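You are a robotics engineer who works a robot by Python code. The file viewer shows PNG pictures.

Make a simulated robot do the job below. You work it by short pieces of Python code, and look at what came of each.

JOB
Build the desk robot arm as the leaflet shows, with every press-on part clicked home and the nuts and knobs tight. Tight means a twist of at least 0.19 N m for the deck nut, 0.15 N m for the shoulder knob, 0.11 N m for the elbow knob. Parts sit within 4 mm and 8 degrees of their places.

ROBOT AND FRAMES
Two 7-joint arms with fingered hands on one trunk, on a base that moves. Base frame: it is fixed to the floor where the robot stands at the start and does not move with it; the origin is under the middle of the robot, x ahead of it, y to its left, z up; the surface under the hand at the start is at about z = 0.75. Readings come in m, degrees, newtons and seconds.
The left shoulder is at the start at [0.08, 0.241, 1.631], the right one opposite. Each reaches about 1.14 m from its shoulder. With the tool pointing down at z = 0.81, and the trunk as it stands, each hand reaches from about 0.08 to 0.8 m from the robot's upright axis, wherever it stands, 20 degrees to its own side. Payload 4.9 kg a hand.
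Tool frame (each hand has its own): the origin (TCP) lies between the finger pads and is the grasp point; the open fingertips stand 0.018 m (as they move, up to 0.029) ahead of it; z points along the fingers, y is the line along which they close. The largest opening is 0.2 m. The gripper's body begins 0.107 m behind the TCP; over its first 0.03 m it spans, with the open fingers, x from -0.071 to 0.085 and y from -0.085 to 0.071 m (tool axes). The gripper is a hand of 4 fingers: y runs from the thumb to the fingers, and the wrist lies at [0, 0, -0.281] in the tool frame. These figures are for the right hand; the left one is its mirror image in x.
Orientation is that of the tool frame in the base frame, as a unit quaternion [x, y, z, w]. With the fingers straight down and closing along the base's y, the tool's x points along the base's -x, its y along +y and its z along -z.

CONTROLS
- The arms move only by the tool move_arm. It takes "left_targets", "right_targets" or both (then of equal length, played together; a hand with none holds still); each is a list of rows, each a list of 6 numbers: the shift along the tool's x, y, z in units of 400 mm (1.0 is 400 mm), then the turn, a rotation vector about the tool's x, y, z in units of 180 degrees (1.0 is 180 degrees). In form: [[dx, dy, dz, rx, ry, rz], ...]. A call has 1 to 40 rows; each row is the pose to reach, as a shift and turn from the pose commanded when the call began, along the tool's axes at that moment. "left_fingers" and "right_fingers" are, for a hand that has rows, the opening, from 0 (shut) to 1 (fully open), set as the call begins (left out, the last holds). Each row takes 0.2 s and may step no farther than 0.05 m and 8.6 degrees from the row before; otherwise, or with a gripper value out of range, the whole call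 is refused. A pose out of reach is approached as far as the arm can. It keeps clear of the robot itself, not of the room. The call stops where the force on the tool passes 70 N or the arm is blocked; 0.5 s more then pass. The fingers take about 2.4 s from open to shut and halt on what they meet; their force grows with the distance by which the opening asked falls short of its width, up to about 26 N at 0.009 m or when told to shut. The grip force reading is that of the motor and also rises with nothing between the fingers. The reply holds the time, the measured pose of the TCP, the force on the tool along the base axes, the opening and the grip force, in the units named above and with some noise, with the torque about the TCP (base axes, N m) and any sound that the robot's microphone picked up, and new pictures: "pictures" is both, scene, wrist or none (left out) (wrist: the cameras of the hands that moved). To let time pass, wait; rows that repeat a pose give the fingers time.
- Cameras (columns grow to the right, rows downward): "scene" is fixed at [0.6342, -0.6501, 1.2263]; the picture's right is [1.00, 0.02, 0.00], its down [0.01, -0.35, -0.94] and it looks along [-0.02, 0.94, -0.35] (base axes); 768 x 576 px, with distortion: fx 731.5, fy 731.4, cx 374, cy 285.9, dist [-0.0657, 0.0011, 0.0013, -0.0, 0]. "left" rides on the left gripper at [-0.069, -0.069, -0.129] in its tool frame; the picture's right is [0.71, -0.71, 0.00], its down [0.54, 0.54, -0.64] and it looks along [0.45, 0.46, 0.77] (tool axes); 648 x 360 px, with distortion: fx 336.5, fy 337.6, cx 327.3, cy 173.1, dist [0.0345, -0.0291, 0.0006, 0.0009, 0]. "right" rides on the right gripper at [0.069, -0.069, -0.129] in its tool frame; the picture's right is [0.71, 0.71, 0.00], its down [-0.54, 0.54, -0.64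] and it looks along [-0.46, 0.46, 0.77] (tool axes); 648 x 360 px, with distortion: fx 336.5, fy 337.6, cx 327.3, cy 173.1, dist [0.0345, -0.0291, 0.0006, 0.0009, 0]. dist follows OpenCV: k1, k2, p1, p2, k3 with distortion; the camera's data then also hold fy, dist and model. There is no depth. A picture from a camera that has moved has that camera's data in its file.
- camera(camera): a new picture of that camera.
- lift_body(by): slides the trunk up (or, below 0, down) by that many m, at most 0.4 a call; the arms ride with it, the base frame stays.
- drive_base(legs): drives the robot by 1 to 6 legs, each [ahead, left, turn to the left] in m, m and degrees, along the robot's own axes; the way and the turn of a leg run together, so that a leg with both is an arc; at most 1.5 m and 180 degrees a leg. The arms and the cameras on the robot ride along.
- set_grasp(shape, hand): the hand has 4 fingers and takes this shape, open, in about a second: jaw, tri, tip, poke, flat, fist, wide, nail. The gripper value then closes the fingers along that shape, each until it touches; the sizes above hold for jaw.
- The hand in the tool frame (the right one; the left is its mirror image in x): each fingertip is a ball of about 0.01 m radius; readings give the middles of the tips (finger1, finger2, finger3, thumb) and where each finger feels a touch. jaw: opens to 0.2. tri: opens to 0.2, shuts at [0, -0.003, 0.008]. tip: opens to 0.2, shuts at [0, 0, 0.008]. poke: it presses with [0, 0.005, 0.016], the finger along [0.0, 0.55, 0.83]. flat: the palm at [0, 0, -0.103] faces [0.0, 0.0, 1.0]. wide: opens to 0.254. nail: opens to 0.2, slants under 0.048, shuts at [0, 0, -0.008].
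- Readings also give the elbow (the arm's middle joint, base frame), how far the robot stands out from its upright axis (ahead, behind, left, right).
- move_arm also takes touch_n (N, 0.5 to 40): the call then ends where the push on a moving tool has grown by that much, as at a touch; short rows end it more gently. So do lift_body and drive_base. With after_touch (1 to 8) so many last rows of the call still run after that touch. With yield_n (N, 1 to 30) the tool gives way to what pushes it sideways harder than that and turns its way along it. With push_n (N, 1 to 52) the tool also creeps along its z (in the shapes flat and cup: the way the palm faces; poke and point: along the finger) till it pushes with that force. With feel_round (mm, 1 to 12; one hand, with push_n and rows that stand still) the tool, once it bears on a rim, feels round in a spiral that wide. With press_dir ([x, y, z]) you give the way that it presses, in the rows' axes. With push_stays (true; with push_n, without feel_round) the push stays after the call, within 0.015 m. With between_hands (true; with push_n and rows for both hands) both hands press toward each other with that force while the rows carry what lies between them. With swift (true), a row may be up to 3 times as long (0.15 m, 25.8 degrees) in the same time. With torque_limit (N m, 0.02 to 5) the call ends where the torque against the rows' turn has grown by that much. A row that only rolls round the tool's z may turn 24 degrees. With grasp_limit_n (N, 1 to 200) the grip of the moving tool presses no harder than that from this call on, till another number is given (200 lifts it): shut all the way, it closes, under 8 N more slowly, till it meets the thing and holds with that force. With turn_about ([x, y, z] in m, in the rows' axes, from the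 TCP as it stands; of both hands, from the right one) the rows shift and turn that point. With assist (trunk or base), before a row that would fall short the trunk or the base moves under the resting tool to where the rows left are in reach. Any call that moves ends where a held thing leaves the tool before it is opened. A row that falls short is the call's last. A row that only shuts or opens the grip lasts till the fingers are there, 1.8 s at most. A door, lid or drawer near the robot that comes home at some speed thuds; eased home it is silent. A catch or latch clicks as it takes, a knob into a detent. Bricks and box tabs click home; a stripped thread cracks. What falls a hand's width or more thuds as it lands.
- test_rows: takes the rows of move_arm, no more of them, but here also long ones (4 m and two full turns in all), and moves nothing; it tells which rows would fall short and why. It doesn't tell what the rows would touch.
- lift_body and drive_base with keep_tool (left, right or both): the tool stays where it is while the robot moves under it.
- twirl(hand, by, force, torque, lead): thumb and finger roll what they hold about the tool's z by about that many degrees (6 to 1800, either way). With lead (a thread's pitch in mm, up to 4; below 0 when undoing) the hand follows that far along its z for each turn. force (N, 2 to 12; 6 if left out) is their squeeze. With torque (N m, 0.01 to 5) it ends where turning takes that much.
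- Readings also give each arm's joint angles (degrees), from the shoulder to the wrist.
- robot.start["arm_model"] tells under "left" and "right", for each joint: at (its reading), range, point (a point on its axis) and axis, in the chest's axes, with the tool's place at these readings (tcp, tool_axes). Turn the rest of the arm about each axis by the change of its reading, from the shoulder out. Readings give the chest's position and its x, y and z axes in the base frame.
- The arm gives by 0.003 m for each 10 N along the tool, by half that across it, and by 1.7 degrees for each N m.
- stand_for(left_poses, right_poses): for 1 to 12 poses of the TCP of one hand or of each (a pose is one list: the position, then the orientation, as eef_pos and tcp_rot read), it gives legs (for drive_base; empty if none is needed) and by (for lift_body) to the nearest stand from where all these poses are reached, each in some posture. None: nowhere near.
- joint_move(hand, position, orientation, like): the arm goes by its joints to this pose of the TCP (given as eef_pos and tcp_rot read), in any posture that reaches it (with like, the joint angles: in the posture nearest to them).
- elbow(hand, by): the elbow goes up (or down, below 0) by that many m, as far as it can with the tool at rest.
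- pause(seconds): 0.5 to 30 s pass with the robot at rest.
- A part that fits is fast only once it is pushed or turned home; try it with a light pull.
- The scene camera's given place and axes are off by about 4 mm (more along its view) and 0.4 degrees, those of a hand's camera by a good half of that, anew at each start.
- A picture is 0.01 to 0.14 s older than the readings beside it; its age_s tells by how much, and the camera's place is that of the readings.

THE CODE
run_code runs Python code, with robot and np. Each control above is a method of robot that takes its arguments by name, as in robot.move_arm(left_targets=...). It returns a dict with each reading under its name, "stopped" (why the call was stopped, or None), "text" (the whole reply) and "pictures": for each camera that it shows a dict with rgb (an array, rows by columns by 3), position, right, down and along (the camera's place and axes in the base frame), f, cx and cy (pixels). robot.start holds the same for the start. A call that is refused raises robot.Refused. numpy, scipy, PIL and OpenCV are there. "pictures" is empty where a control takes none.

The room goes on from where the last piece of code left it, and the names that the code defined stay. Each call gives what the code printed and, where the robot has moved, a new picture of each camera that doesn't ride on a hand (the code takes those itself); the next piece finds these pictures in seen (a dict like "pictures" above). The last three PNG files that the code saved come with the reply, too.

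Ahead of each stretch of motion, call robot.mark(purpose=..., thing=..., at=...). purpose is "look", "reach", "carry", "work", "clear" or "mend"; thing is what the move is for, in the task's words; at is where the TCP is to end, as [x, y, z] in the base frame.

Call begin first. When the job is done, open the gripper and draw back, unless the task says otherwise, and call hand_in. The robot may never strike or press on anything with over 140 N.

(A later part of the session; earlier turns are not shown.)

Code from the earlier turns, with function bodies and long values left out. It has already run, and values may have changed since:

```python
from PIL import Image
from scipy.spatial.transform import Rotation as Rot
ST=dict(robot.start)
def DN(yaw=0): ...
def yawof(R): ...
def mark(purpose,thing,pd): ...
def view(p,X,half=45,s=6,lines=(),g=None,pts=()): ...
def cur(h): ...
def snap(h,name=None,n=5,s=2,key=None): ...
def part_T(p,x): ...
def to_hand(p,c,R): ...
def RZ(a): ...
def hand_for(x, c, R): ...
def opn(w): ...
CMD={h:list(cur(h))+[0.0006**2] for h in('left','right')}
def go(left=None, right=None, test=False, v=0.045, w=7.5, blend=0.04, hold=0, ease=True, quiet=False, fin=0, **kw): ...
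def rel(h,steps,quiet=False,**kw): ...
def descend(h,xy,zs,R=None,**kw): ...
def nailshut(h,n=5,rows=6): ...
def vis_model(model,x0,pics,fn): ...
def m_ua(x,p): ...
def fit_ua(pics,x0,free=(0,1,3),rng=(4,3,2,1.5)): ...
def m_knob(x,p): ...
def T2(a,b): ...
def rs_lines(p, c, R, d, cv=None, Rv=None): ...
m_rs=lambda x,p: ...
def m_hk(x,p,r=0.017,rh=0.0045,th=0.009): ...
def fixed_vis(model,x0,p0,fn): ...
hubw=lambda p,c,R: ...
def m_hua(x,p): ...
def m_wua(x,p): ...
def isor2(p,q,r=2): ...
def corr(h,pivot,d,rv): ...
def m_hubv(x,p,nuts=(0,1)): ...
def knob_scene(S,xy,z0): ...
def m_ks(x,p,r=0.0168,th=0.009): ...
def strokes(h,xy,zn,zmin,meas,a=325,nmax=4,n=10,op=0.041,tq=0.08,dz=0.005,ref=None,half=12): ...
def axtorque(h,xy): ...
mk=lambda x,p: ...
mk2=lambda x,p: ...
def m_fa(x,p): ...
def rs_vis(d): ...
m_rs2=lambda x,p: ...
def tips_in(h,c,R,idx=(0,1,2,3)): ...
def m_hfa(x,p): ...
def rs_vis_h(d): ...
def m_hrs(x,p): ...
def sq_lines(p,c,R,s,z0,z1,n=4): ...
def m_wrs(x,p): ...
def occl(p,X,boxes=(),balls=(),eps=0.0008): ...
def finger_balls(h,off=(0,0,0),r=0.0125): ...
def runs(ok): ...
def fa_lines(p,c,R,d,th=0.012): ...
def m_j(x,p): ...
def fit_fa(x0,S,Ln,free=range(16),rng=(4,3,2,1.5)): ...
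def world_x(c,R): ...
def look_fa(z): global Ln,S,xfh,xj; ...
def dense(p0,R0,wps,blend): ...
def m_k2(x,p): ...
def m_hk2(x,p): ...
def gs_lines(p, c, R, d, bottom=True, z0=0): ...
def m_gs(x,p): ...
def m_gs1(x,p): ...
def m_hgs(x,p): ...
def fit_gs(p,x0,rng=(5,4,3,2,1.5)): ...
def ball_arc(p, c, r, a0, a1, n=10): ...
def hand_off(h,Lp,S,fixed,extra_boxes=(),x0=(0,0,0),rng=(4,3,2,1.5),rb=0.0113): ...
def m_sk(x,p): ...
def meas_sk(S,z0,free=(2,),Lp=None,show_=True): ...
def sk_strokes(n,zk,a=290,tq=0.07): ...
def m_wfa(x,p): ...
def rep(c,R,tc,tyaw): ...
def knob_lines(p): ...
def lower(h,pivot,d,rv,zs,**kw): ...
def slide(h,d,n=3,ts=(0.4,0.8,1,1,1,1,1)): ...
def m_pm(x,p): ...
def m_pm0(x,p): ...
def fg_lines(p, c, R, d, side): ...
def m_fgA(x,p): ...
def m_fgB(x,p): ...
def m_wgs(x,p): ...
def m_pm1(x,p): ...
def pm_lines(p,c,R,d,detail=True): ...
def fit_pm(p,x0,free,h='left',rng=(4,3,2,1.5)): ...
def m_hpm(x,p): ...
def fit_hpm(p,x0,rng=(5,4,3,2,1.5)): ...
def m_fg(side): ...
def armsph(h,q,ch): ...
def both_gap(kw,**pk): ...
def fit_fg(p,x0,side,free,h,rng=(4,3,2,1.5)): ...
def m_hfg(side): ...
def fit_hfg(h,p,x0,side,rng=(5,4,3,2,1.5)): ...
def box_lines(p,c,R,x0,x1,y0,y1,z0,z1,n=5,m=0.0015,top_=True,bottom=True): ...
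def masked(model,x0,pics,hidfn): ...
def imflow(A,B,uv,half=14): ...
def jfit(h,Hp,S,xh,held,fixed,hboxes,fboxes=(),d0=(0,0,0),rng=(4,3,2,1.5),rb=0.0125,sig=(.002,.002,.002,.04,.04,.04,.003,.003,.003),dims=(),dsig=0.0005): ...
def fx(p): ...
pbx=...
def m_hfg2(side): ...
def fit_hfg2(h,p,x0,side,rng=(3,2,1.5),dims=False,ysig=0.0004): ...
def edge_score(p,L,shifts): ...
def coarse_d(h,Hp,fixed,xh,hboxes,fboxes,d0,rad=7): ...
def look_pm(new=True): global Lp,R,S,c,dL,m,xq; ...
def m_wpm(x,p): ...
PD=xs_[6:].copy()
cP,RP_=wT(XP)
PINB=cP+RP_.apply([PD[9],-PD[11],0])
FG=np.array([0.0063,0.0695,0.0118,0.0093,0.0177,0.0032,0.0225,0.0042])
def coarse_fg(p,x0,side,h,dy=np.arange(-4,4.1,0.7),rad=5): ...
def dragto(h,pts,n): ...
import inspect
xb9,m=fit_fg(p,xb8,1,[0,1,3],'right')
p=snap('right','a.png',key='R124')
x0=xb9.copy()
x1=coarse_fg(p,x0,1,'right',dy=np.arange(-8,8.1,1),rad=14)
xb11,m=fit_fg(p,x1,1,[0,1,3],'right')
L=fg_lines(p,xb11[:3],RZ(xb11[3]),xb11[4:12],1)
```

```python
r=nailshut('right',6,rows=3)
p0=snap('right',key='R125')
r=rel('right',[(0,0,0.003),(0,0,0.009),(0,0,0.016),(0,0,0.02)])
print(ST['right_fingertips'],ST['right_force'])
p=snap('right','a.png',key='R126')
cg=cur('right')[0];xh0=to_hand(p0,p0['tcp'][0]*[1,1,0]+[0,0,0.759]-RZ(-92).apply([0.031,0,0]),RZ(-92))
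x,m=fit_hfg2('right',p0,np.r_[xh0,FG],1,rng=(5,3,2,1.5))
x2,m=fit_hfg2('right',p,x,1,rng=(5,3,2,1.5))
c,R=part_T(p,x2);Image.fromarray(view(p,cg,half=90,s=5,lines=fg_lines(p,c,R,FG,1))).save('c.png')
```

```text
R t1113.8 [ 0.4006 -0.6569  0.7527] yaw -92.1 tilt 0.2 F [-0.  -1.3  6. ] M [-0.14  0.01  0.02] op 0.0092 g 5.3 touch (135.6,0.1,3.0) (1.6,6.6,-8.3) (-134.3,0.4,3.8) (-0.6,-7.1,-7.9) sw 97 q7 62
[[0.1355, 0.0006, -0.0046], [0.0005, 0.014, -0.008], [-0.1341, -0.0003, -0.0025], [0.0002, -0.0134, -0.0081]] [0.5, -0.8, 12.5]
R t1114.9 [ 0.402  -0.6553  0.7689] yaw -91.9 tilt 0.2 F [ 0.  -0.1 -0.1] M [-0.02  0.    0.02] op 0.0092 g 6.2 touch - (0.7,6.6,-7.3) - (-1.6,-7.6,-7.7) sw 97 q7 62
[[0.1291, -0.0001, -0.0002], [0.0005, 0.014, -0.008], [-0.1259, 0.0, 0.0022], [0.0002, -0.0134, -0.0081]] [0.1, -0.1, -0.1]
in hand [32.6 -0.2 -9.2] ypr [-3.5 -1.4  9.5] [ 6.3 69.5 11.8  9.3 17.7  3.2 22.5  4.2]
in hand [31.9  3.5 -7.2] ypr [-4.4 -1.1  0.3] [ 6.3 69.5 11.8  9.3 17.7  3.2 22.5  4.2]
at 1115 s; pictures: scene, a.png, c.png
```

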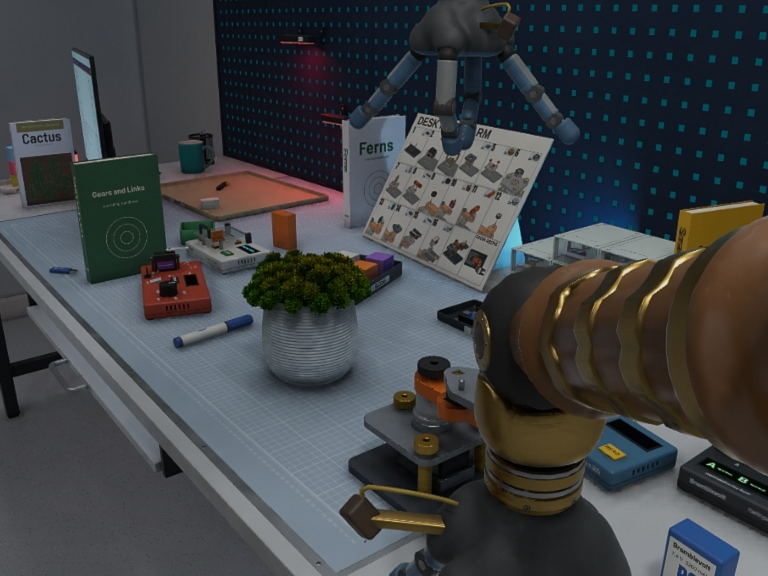

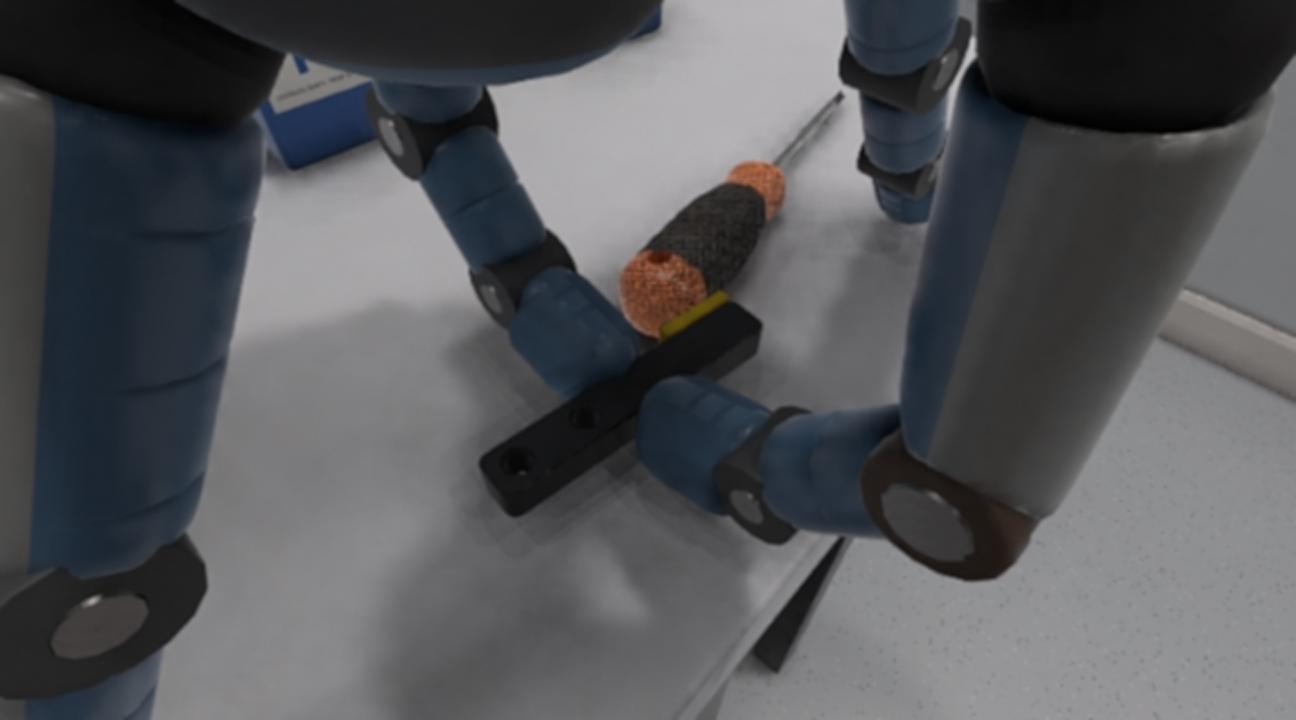

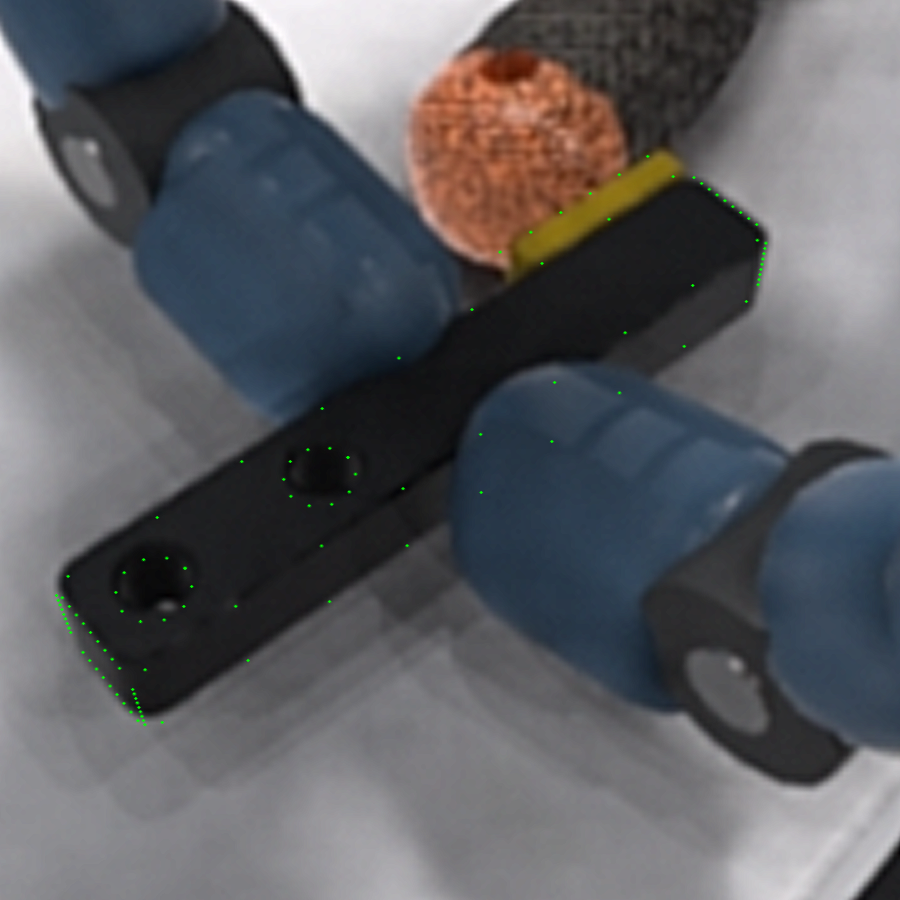

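```python
xh=x2.copy();xh[1]=0.002;xh[2]=-0.008
Rp=RZ(-88.3);TB=np.r_[PINB[:2],0.9363+0.0093]
xl=xh.copy();xl[3:6]=(DN(0).inv()*RZ(-4.2)).as_rotvec()
pH,RH=hand_for(xl,TB+[0,0,0.009+0.008],Rp);print(pH,yawof(RH))
wp=[(np.array([0.402,-0.648,0.93]),DN(-88)),(np.array([0.425,-0.59,0.978]),RH),(pH+[0,0,0.008],RH),(pH,RH)]
r=go(right=wp,test=True,v=0.03,blend=0.02)
if 'every row' in r['text']:
    mark('carry','black finger',pH);r=go(right=wp,v=0.03,blend=0.02,fin=1)
    print(ST['right_fingertips'])
    p=snap('right','a.png',key='R127');S=snap('scene',key='S127')
    x3,m=fit_hfg2('right',p,xh,1,rng=(5,3,2,1.5));c,R=part_T(p,x3)
    Image.fromarray(view(p,c+R.apply([0.02,0,-0.005]),half=90,s=5,lines=fg_lines(p,c,R,FG,1)+pm_lines(p,cP,RP_,PD))).save('b.png')
    Image.fromarray(view(S,c+R.apply([0.02,0,-0.005]),half=75,s=6,lines=fg_lines(S,c,R,FG,1)+pm_lines(S,cP,RP_,PD))).save('c.png')
```

```text
[ 0.4694 -0.554   0.9546] -84.1
13 every row is in reach
R t1118.2 [ 0.4681 -0.5545  0.9571] yaw -84.4 tilt 0.2 F [ 0.1  0.1 -0.1] M [-0.01 -0.06  0.02] op 0.0091 g 5.8 touch - (1.1,7.0,-7.7) - (-1.1,-5.8,-7.8) sw 91 q7 68
   err [[-1.3, -0.5, 2.5]]
[[0.1291, -0.0001, -0.0002], [0.0005, 0.014, -0.008], [-0.1249, 0.0001, 0.003], [0.0002, -0.0134, -0.0081]]
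in hand [ 32.4   2.4 -10.1] ypr [-3.5  0.9 -1.6] [ 6.3 69.5 11.8  9.3 17.7  3.2 22.5  4.2]
at 1118 s; pictures: scene, a.png, b.png, c.png
```

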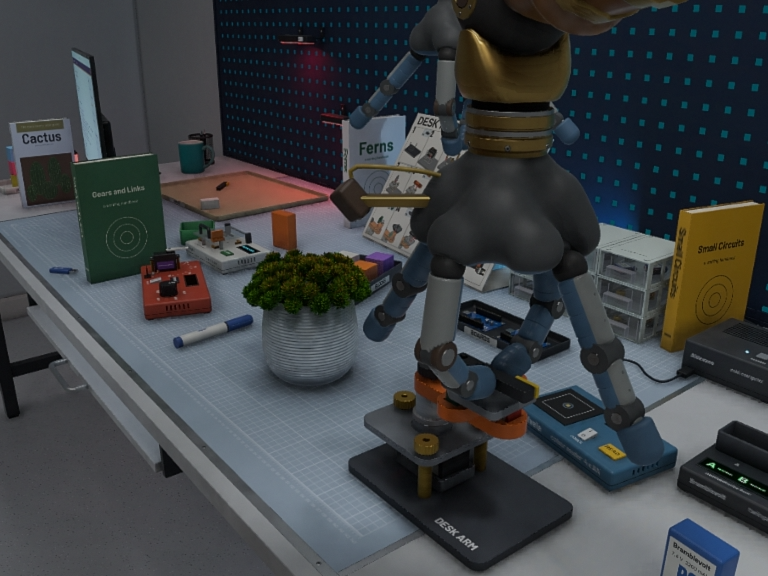

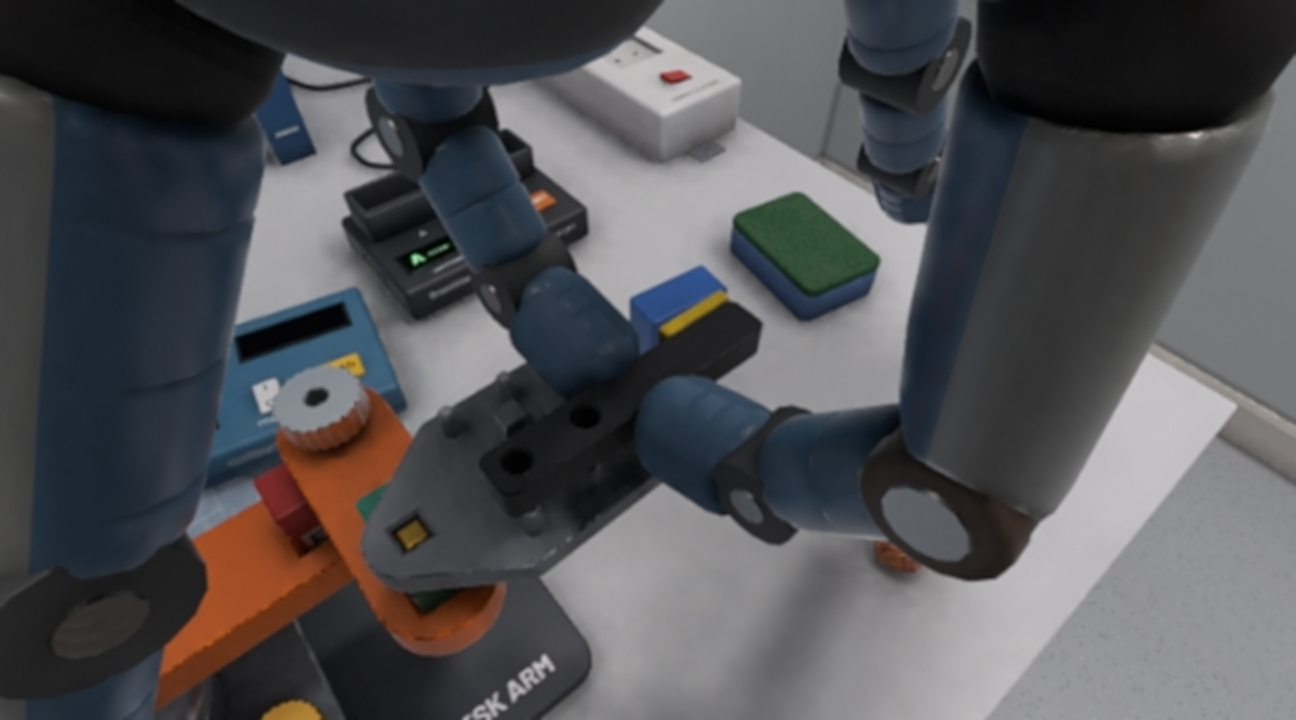

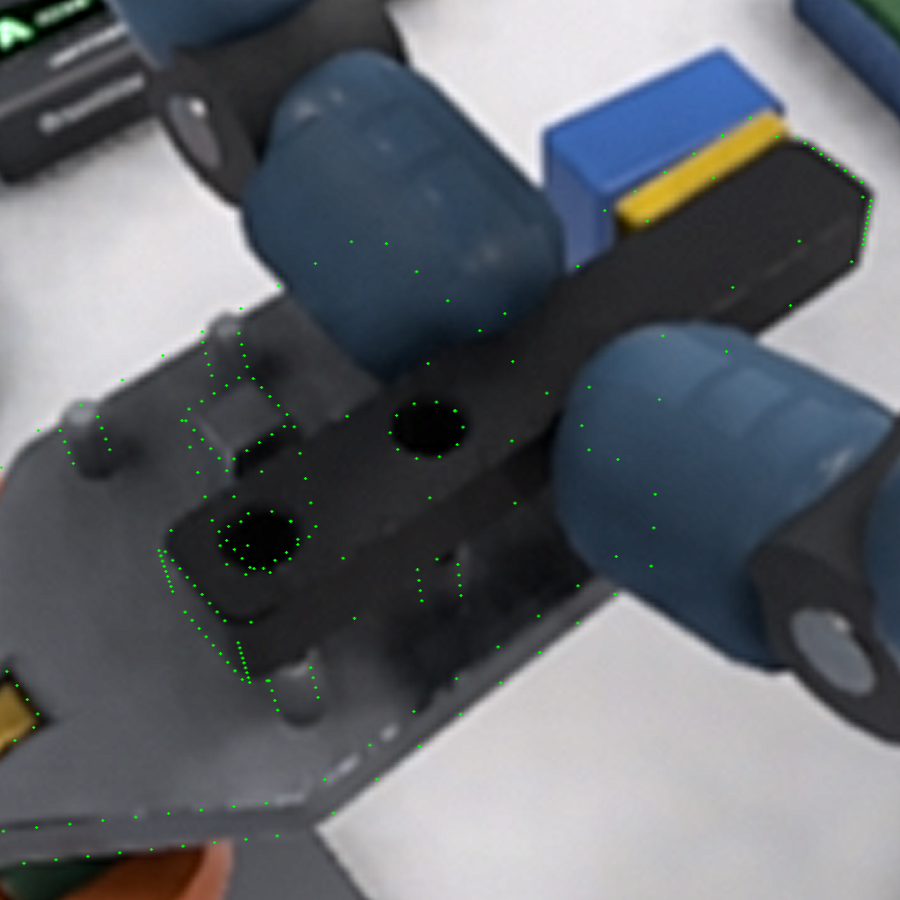

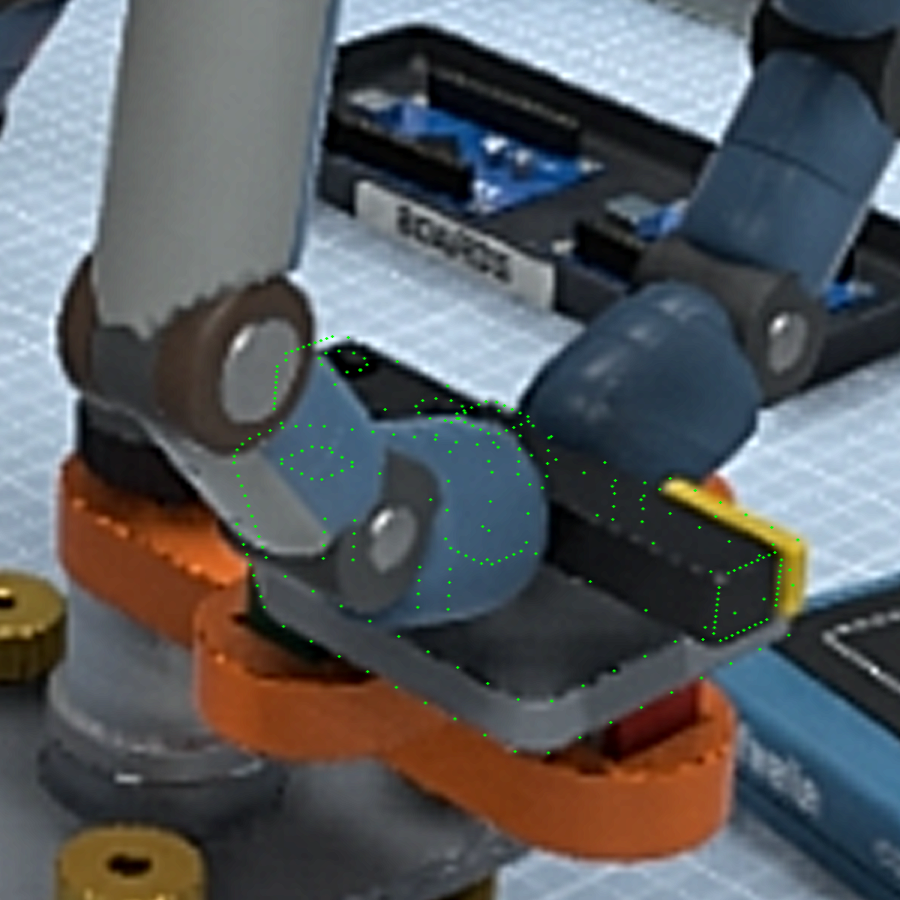

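```python
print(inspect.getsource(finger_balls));print(pbx)
hbF=[(np.array([-FG[0],-FG[2]/2,-FG[3]]),np.array([FG[1],FG[2]/2,0]))]
heldB=lambda p,c,R,d=FG:fg_lines(p,c,R,d,1)
fixP=lambda p:pm_lines(p,cP,RP_,PD)
xj,c,R,m=jfit('right',p,S,x3,heldB,fixP,hbF,pbx,rb=0.014)
print((xj[:3]*1e3).round(1),(xj[6:9]*1e3).round(1));rep(c,R,TB,-88.3)
print('front hole',((c+R.apply([0.0177,0,-0.0093])-(TB+Rp.apply([0.0177,0,0])))*1e3).round(1),'rear',((c+R.apply([0,0,-0.0093])-TB)*1e3).round(1))
Image.fromarray(view(p,c+R.apply([0.02,0,-0.005]),half=90,s=5,lines=m(xj,p))).save('b.png')
Image.fromarray(view(S,c+R.apply([0.02,0,-0.005]),half=75,s=6,lines=m(xj,S))).save('c.png')
```

```text
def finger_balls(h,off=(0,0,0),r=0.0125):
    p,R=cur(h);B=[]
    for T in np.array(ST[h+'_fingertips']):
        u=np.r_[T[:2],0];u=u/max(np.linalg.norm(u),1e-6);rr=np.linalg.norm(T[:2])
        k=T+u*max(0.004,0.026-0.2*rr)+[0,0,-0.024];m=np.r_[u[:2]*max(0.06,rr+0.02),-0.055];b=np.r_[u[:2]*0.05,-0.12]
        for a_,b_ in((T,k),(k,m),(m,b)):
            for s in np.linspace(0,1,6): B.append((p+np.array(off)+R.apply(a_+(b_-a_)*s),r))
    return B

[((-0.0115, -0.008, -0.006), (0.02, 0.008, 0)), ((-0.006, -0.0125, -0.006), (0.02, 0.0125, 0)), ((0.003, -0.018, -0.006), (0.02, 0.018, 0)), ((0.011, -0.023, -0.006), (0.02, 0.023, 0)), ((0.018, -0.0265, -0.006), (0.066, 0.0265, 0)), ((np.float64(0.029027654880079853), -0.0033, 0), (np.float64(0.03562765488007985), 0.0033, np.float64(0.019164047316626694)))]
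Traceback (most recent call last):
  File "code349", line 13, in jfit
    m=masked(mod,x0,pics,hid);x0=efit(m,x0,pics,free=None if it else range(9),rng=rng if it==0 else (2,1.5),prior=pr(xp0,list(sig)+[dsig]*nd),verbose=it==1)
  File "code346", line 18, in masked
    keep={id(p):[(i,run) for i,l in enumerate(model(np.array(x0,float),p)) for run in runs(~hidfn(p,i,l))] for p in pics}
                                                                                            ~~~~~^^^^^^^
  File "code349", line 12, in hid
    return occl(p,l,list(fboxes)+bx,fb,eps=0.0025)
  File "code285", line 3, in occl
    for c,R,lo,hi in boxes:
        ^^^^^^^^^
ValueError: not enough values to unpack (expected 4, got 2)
at 1118 s; pictures: none, as the robot has not moved
```

```python
PBW=[(cP,RP_,np.array(lo),np.array(hi)) for lo,hi in pbx]
_fb0=finger_balls
def finger_balls(h,off=(0,0,0),r=0.0125):
    p,R=cur(h);B=[]
    for i,T in enumerate(np.array(ST[h+'_fingertips'])):
        u=np.r_[T[:2],0];u=u/max(np.linalg.norm(u),1e-6);rr=np.linalg.norm(T[:2])
        if rr<0.05 and T[2]<-0.004: k=T+u*0.02+[0,0,-0.009];m=T+u*0.045+[0,0,-0.035]
        else: k=T+u*max(0.004,0.026-0.2*rr)+[0,0,-0.024];m=np.r_[u[:2]*max(0.06,rr+0.02),-0.055]
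        b=np.r_[u[:2]*0.05,-0.12]
        for a_,b_ in((T,k),(k,m),(m,b)):
            for s in np.linspace(0,1,6): B.append((p+np.array(off)+R.apply(a_+(b_-a_)*s),r))
    return B
xj,c,R,m=jfit('right',p,S,x3,heldB,fixP,hbF,PBW,rb=0.013)
def repF(c,R,T):
    rep(c,R,T,-88.3);print('  holes (underside) vs pin tops: rear',((c+R.apply([0,0,-0.0093])-T)*1e3).round(1),'front',((c+R.apply([0.0177,0,-0.0093])-(T+Rp.apply([0.0177,0,0])))*1e3).round(1))
print((xj[:3]*1e3).round(1),(xj[6:9]*1e3).round(1));repF(c,R,TB)
Image.fromarray(view(p,c+R.apply([0.02,0,-0.005]),half=90,s=5,lines=m(xj,p))).save('b.png')
Image.fromarray(view(S,c+R.apply([0.02,0,-0.005]),half=75,s=6,lines=m(xj,S))).save('c.png')
```

```text
fit [ 0.0321  0.003  -0.009   0.1139 -3.1347  0.0377  0.0001  0.0006  0.0003] n 219/246 med 0.42 px
[32.1  3.  -9. ] [0.1 0.6 0.3]
  off mm [-0.1  0.4 20.9] axis [-1.3 -0.5] dyaw -0.2
  holes (underside) vs pin tops: rear [ 0.1  0.5 11.6] front [ 0.1  0.5 11.5]
at 1118 s; pictures: b.png, c.png
```

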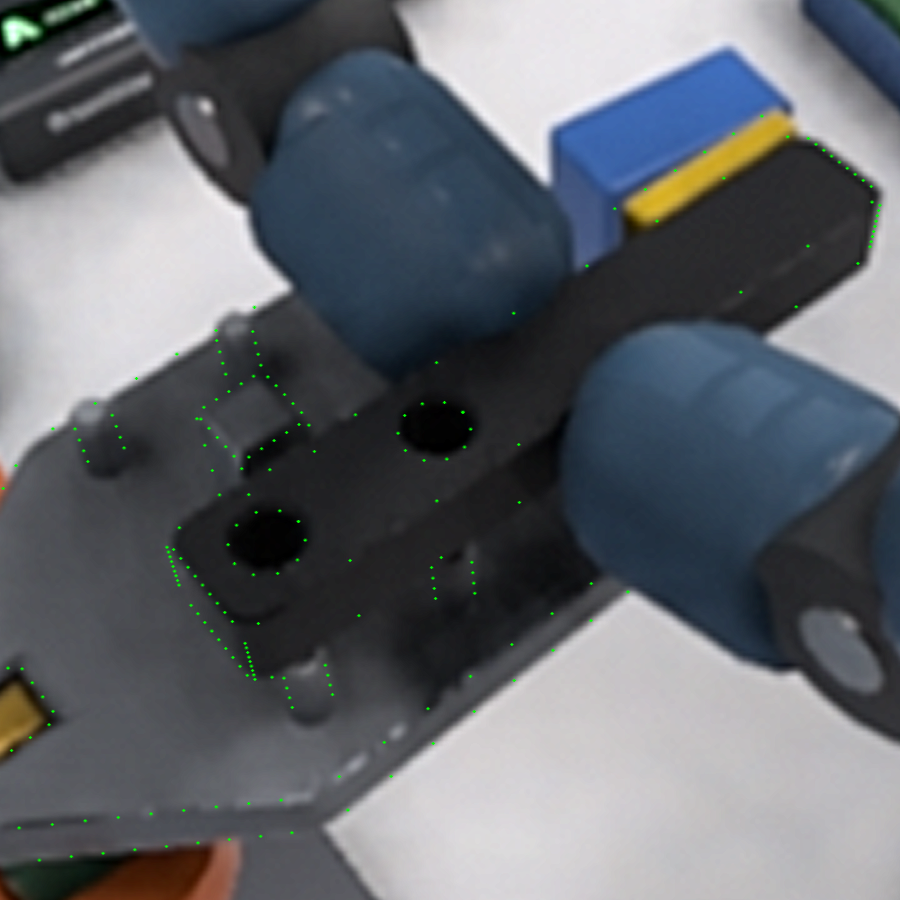

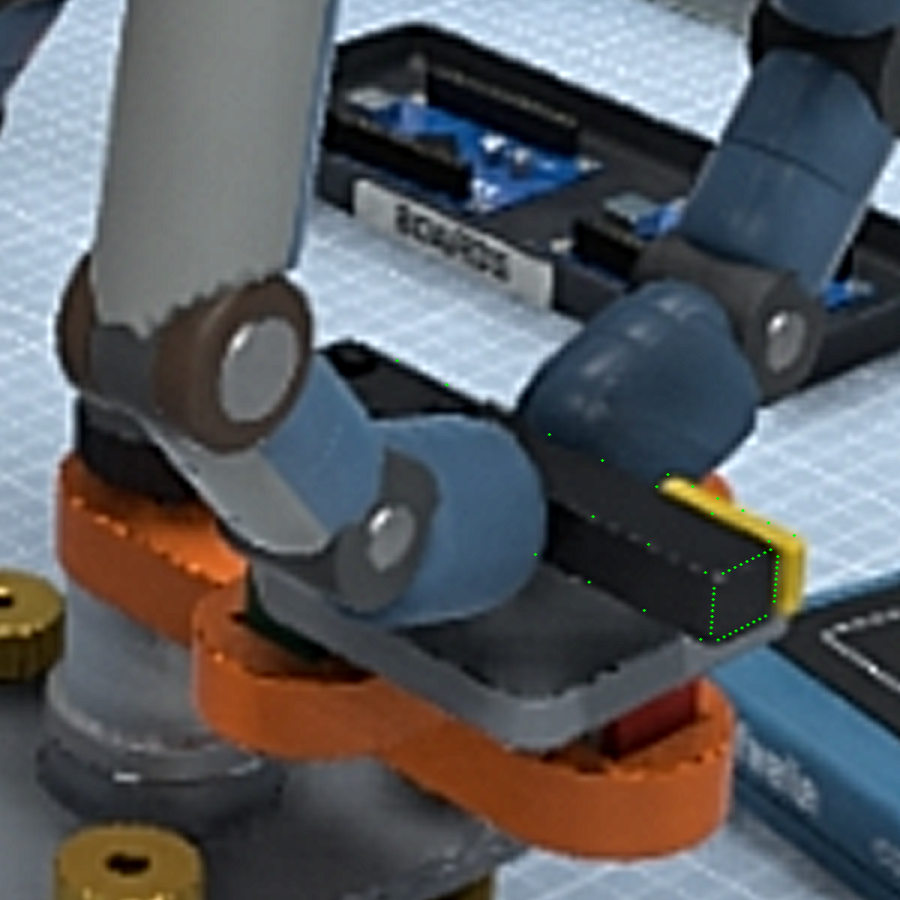

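```python
print(CMD['right'][0],cur('right')[0])
mark('work','black finger',cur('right')[0]-[0,0,0.02])
r=lower('right',c,(-0.0001,-0.0005),(0,0.6,0.2),[0.003,0.006,0.008,0.009],touch_n=2)
def lookF(h,x,side,T,key=None):
    global p,S
    p=snap(h,key=key);S=snap('scene');held=lambda p,c,R,d=FG:fg_lines(p,c,R,d,side)
    xj,c,R,m=jfit(h,p,S,x,held,fixP,hbF,FBX,d0=x[6:9],rb=0.013)
    print((xj[:3]*1e3).round(1),(xj[6:9]*1e3).round(1));repF(c,R,T)
    Image.fromarray(view(p,c+R.apply([0.02,0,-0.005]),half=90,s=5,lines=m(xj,p))).save('b.png')
    Image.fromarray(view(S,c+R.apply([0.02,0,-0.005]),half=75,s=6,lines=m(xj,S))).save('c.png')
    return xj,c,R
FBX=PBW
xj,c,R=lookF('right',xj,1,TB,'R128')
```

```text
[ 0.4691 -0.5541  0.9552] [ 0.4681 -0.5545  0.9571]
R t1119.2 [ 0.4682 -0.5551  0.9472] yaw -83.9 tilt 0.8 F [ 0.4  0.7 -0.4] M [ 0.02 -0.03  0.  ] op 0.0091 g 6.4 touch - (1.1,7.5,-8.2) - (-0.4,-6.6,-7.9) sw 92 q7 67
fit [ 0.032   0.0027 -0.009   0.1028 -3.129   0.0083 -0.0001  0.0004  0.0015] n 207/239 med 0.33 px
[32.   2.7 -9. ] [-0.1  0.4  1.5]
  off mm [-0.6 -0.4 12.1] axis [ 0.5 -0.7] dyaw 0.7
  holes (underside) vs pin tops: rear [-0.7 -0.3  2.8] front [-0.5 -0.3  2.6]
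at 1119 s; pictures: scene, b.png, c.png
```

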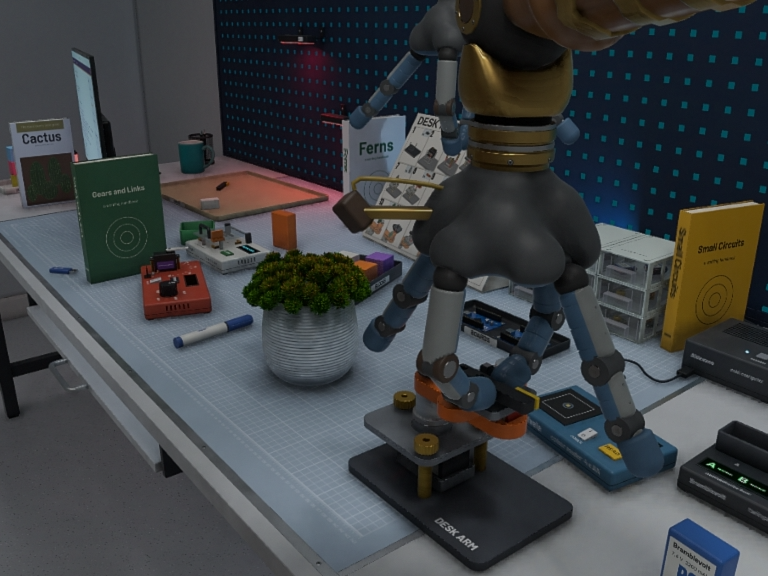

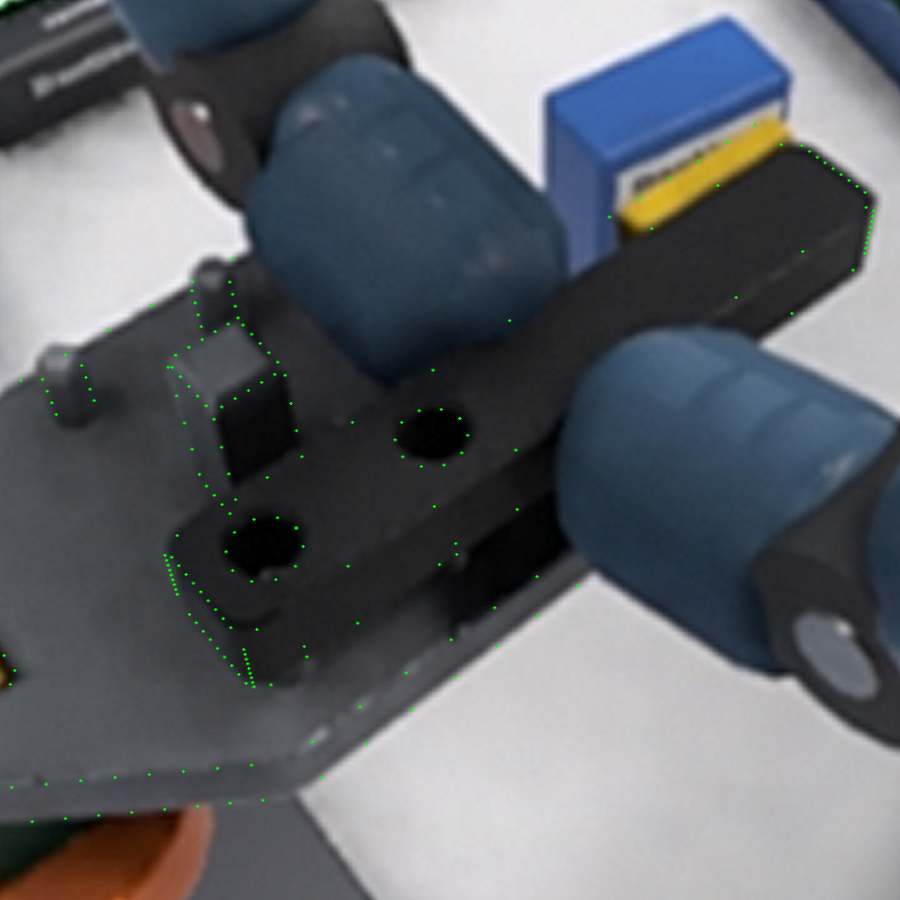

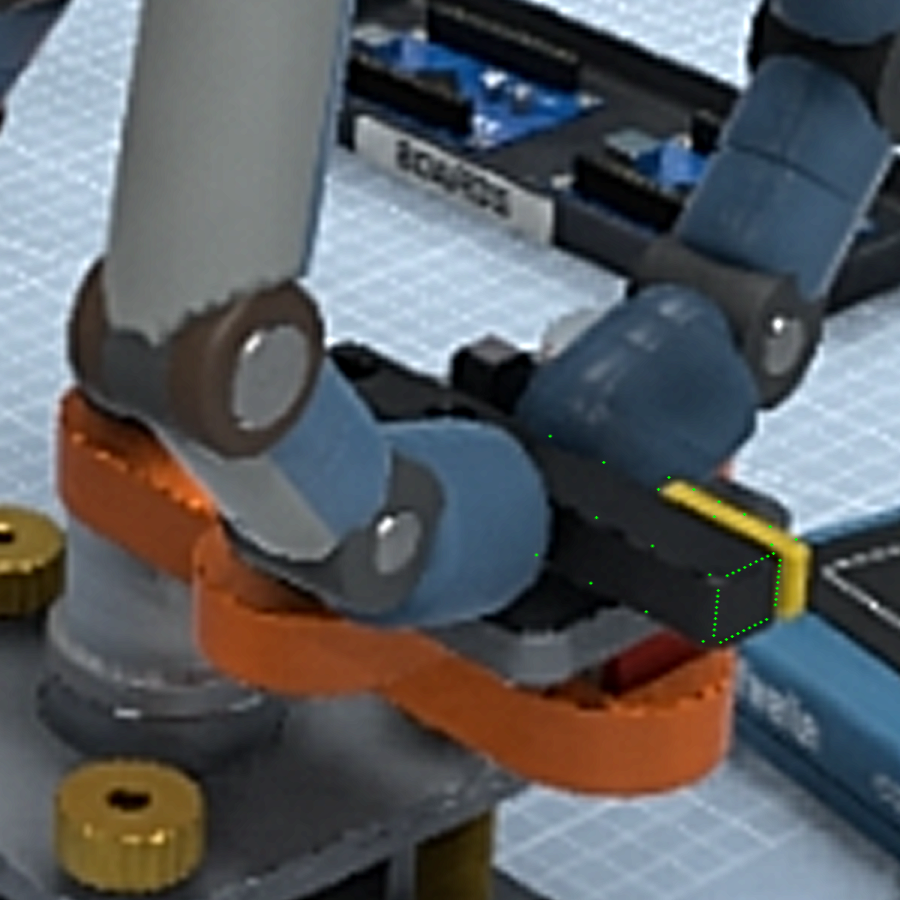

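```python
r=lower('right',c,(0.0006,0.0003),(0,0,-0.3),[0.0008,0.002,0.0033,0.0046,0.006,0.007],touch_n=1.5)
xj,c,R=lookF('right',xj,1,TB,'R129')
```

```text
R t1120.9 [ 0.4692 -0.5545  0.9392] yaw -84.3 tilt 0.8 F [0.4 0.5 0.6] M [-0.01  0.02  0.01] op 0.0092 g 6.0 touch - (1.4,6.8,-8.1) - (-0.2,-6.6,-7.6) sw 91 q7 67
fit [ 0.0322  0.0036 -0.0077  0.0902 -3.1368  0.0965 -0.0004  0.0003  0.0022] n 195/241 med 0.29 px
[32.2  3.6 -7.7] [-0.4  0.3  2.2]
  off mm [1.2 0.2 3.5] axis [-2.7 -0.4] dyaw 0.7
  holes (underside) vs pin tops: rear [ 1.7  0.3 -5.8] front [ 1.9  0.3 -5.9]
at 1121 s; pictures: scene, b.png, c.png
```

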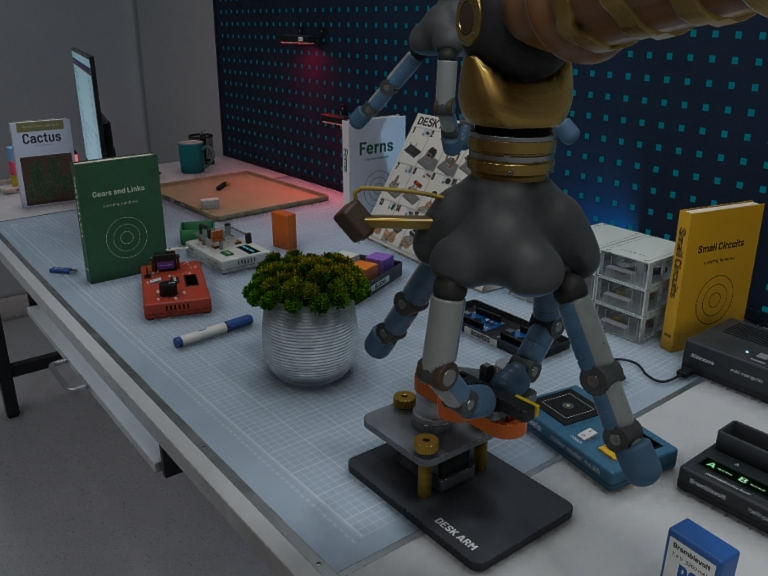

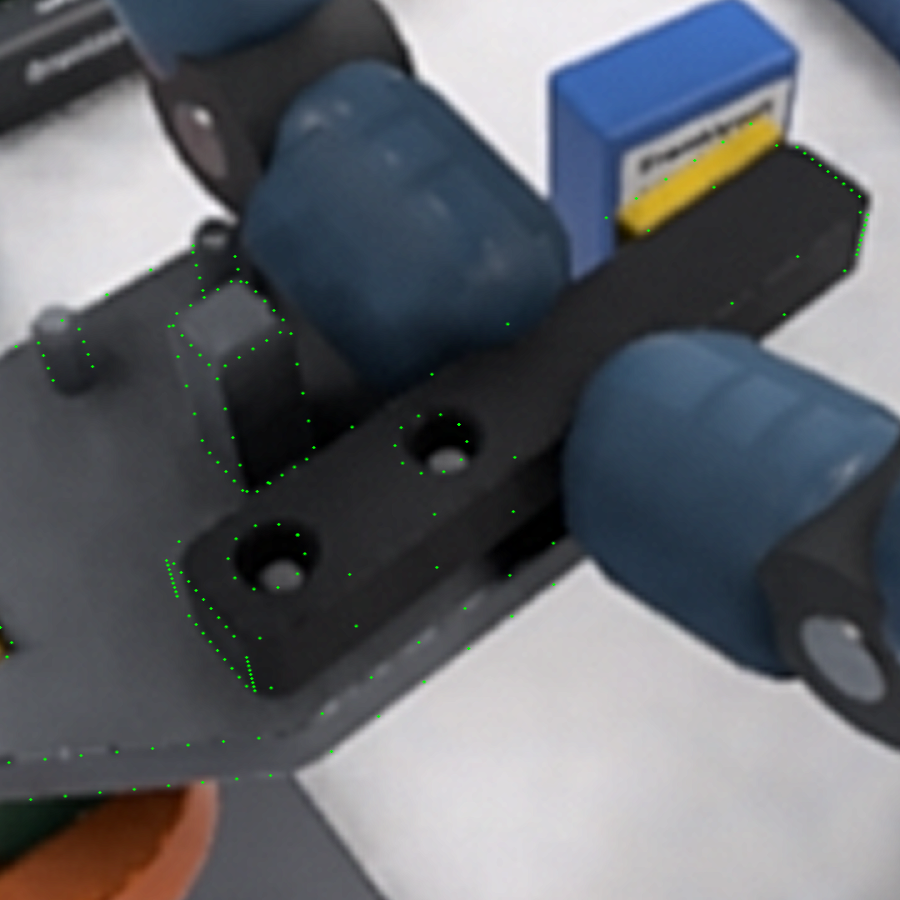

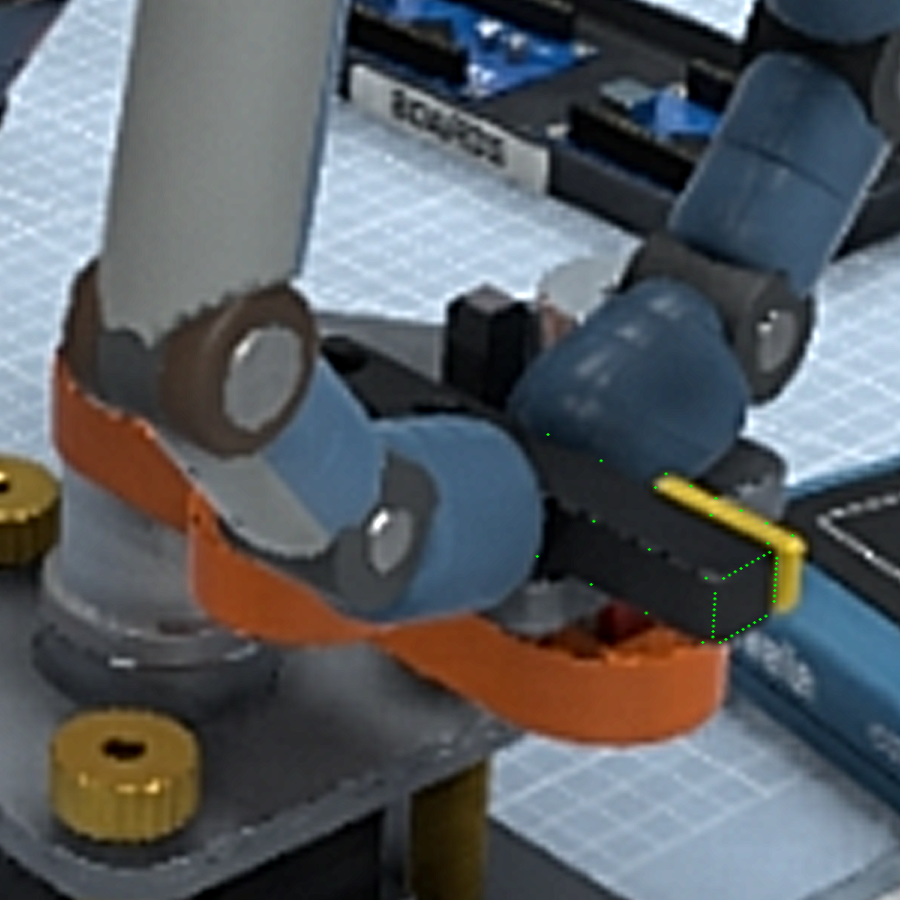

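```python
r=lower('right',c,(-0.0006,0),(0,0,0),[0.001,0.002,0.003,0.0038,0.0046,0.0054],touch_n=4)
print(ST['right_fingertips'])
xj[1]-=0.001;xj[2]-=0.001
xj,c,R=lookF('right',xj,1,TB,'R130')
```

```text
STOPPED: stopped in row 6 (right hand): the force on the tool changed by as much as was asked; the commanded pose now lies on the row's line, as far along as the tool got
R t1122.5 [ 0.4687 -0.5547  0.9359] yaw -84.3 tilt 0.9 F [ 1.2 -0.4  1.6] M [-0.02 -0.05  0.  ] op 0.0093 g 5.9 touch - (1.0,8.0,-6.2) - (0.5,-7.4,-7.6) sw 91 q7 67
[[0.1291, -0.0001, -0.0002], [-0.0001, 0.0141, -0.0085], [-0.1249, 0.0001, 0.003], [0.0002, -0.0134, -0.0081]]
fit [ 0.0311  0.0043 -0.0042  0.106  -3.1859  0.0912 -0.0008  0.0006  0.0026] n 186/232 med 0.29 px
[31.1  4.3 -4.2] [-0.8  0.6  2.6]
  off mm [ 1.1 -0.6 -2.8] axis [-2.6  2.4] dyaw 0.1
  holes (underside) vs pin tops: rear [  1.5  -1.  -12.1] front [  1.5  -1.  -11.3]
at 1123 s; pictures: scene, b.png, c.png
```

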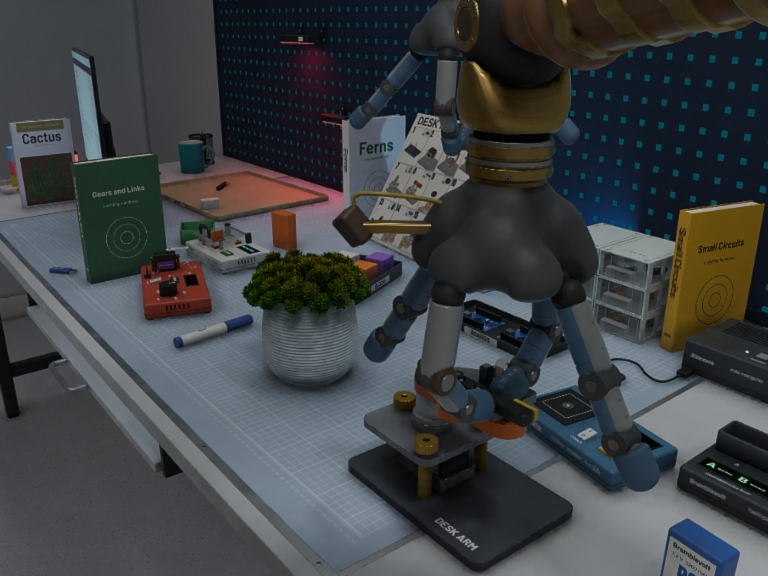

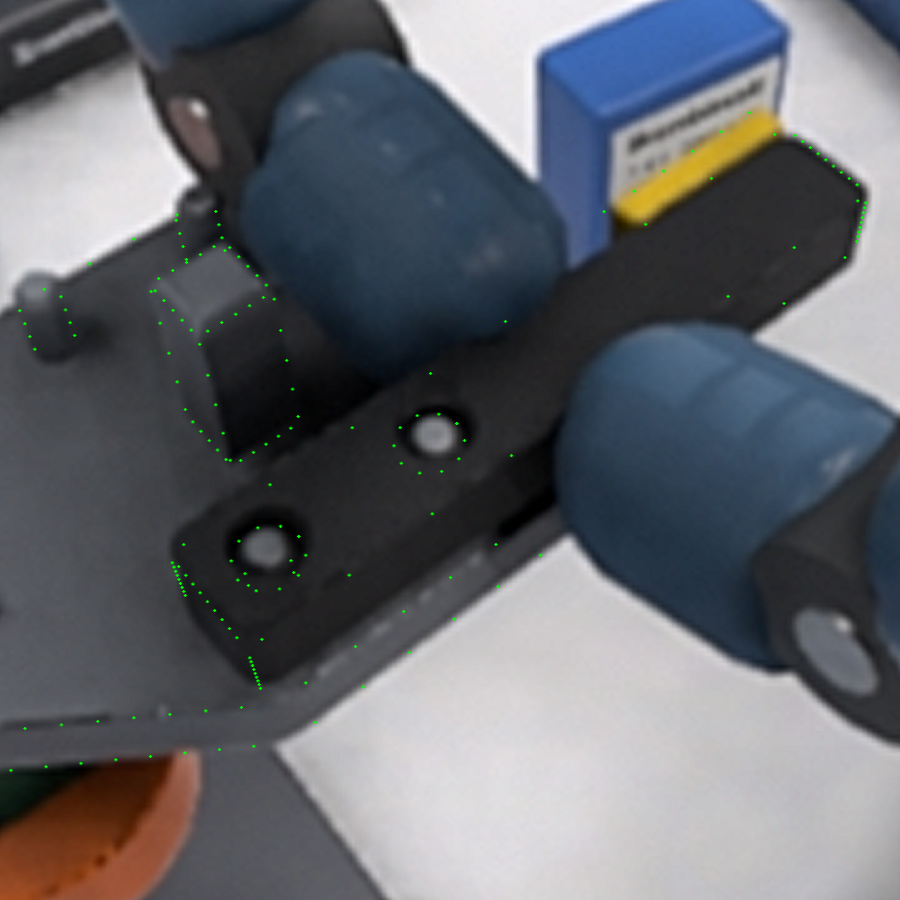

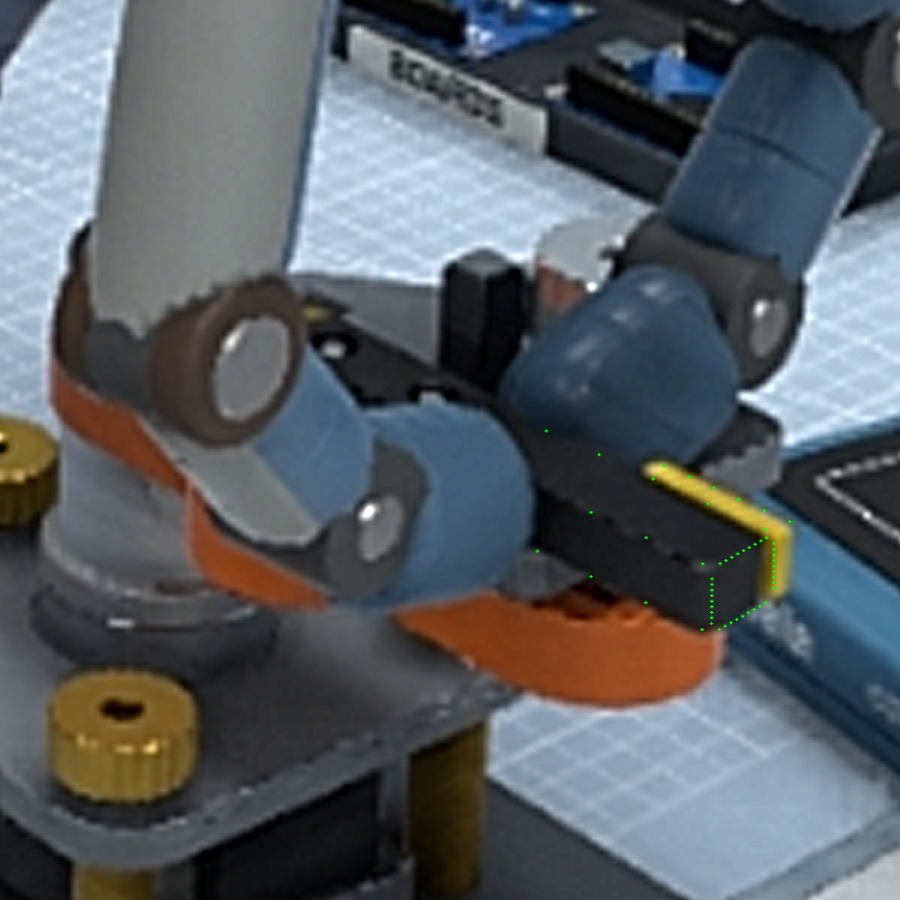

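```python
Rpr=Rot.from_euler('x',-5,degrees=True)*DN(2)
ballT=np.array([0.4677,-0.5312,0.9456+0.0105]);pPr=ballT-Rpr.apply([0,0.0105,-0.008])-np.array([-0.0004,0.0004,0.002]);print(pPr)
mark('clear','black finger',CMD['right'][0]+[0,0,0.03])
r=rel('right',[(0,0,0),(0,0,0.0005),(0,0,0.002),(0,0,0.008),(0,0,0.018)],right_fingers=opn(0.019))
wp=[(CMD['right'][0]+[0,0.003,0.012],DN(-70)),(pPr+[0,0,0.02],Rot.from_euler('x',-4,degrees=True)*DN(-12)),(pPr+[0,0,0.012],Rpr)]
r=go(right=wp,test=True)
if 'every row' in r['text']:
    mark('reach','black finger',pPr);r=go(right=wp,right_fingers=opn(0.001),fin=1)
print(ST['right_fingertips'])
p=snap('right','a.png',key='R131');S=snap('scene')
Image.fromarray(view(S,TB+[0,-0.015,0],half=75,s=6,lines=fg_lines(S,TB,Rp,FG,1))).save('c.png')
```

```text
[ 0.4685 -0.5428  0.947 ]
R t1124.6 [ 0.468  -0.5544  0.9552] yaw -84.4 tilt 0.8 F [-0.7 -0.4 -0.4] M [-0.01 -0.03 -0.02] op 0.0184 g 0.1  sw 91 q7 67
14 every row is in reach
R t1129.0 [ 0.4695 -0.5436  0.9599] yaw 2.0 tilt 4.8 F [-0.1 -0.3  0.5] M [-0.03 -0.    0.02] op 0.0001 g 6.4  sw 107 q7 -7
   err [[1.0, -0.9, 0.9]]
[[0.1147, 0.0006, 0.0062], [-0.001, 0.0081, -0.0077], [-0.1157, -0.0004, 0.0057], [-0.0004, -0.007, -0.0083]]
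at 1129 s; pictures: scene, a.png, c.png
```

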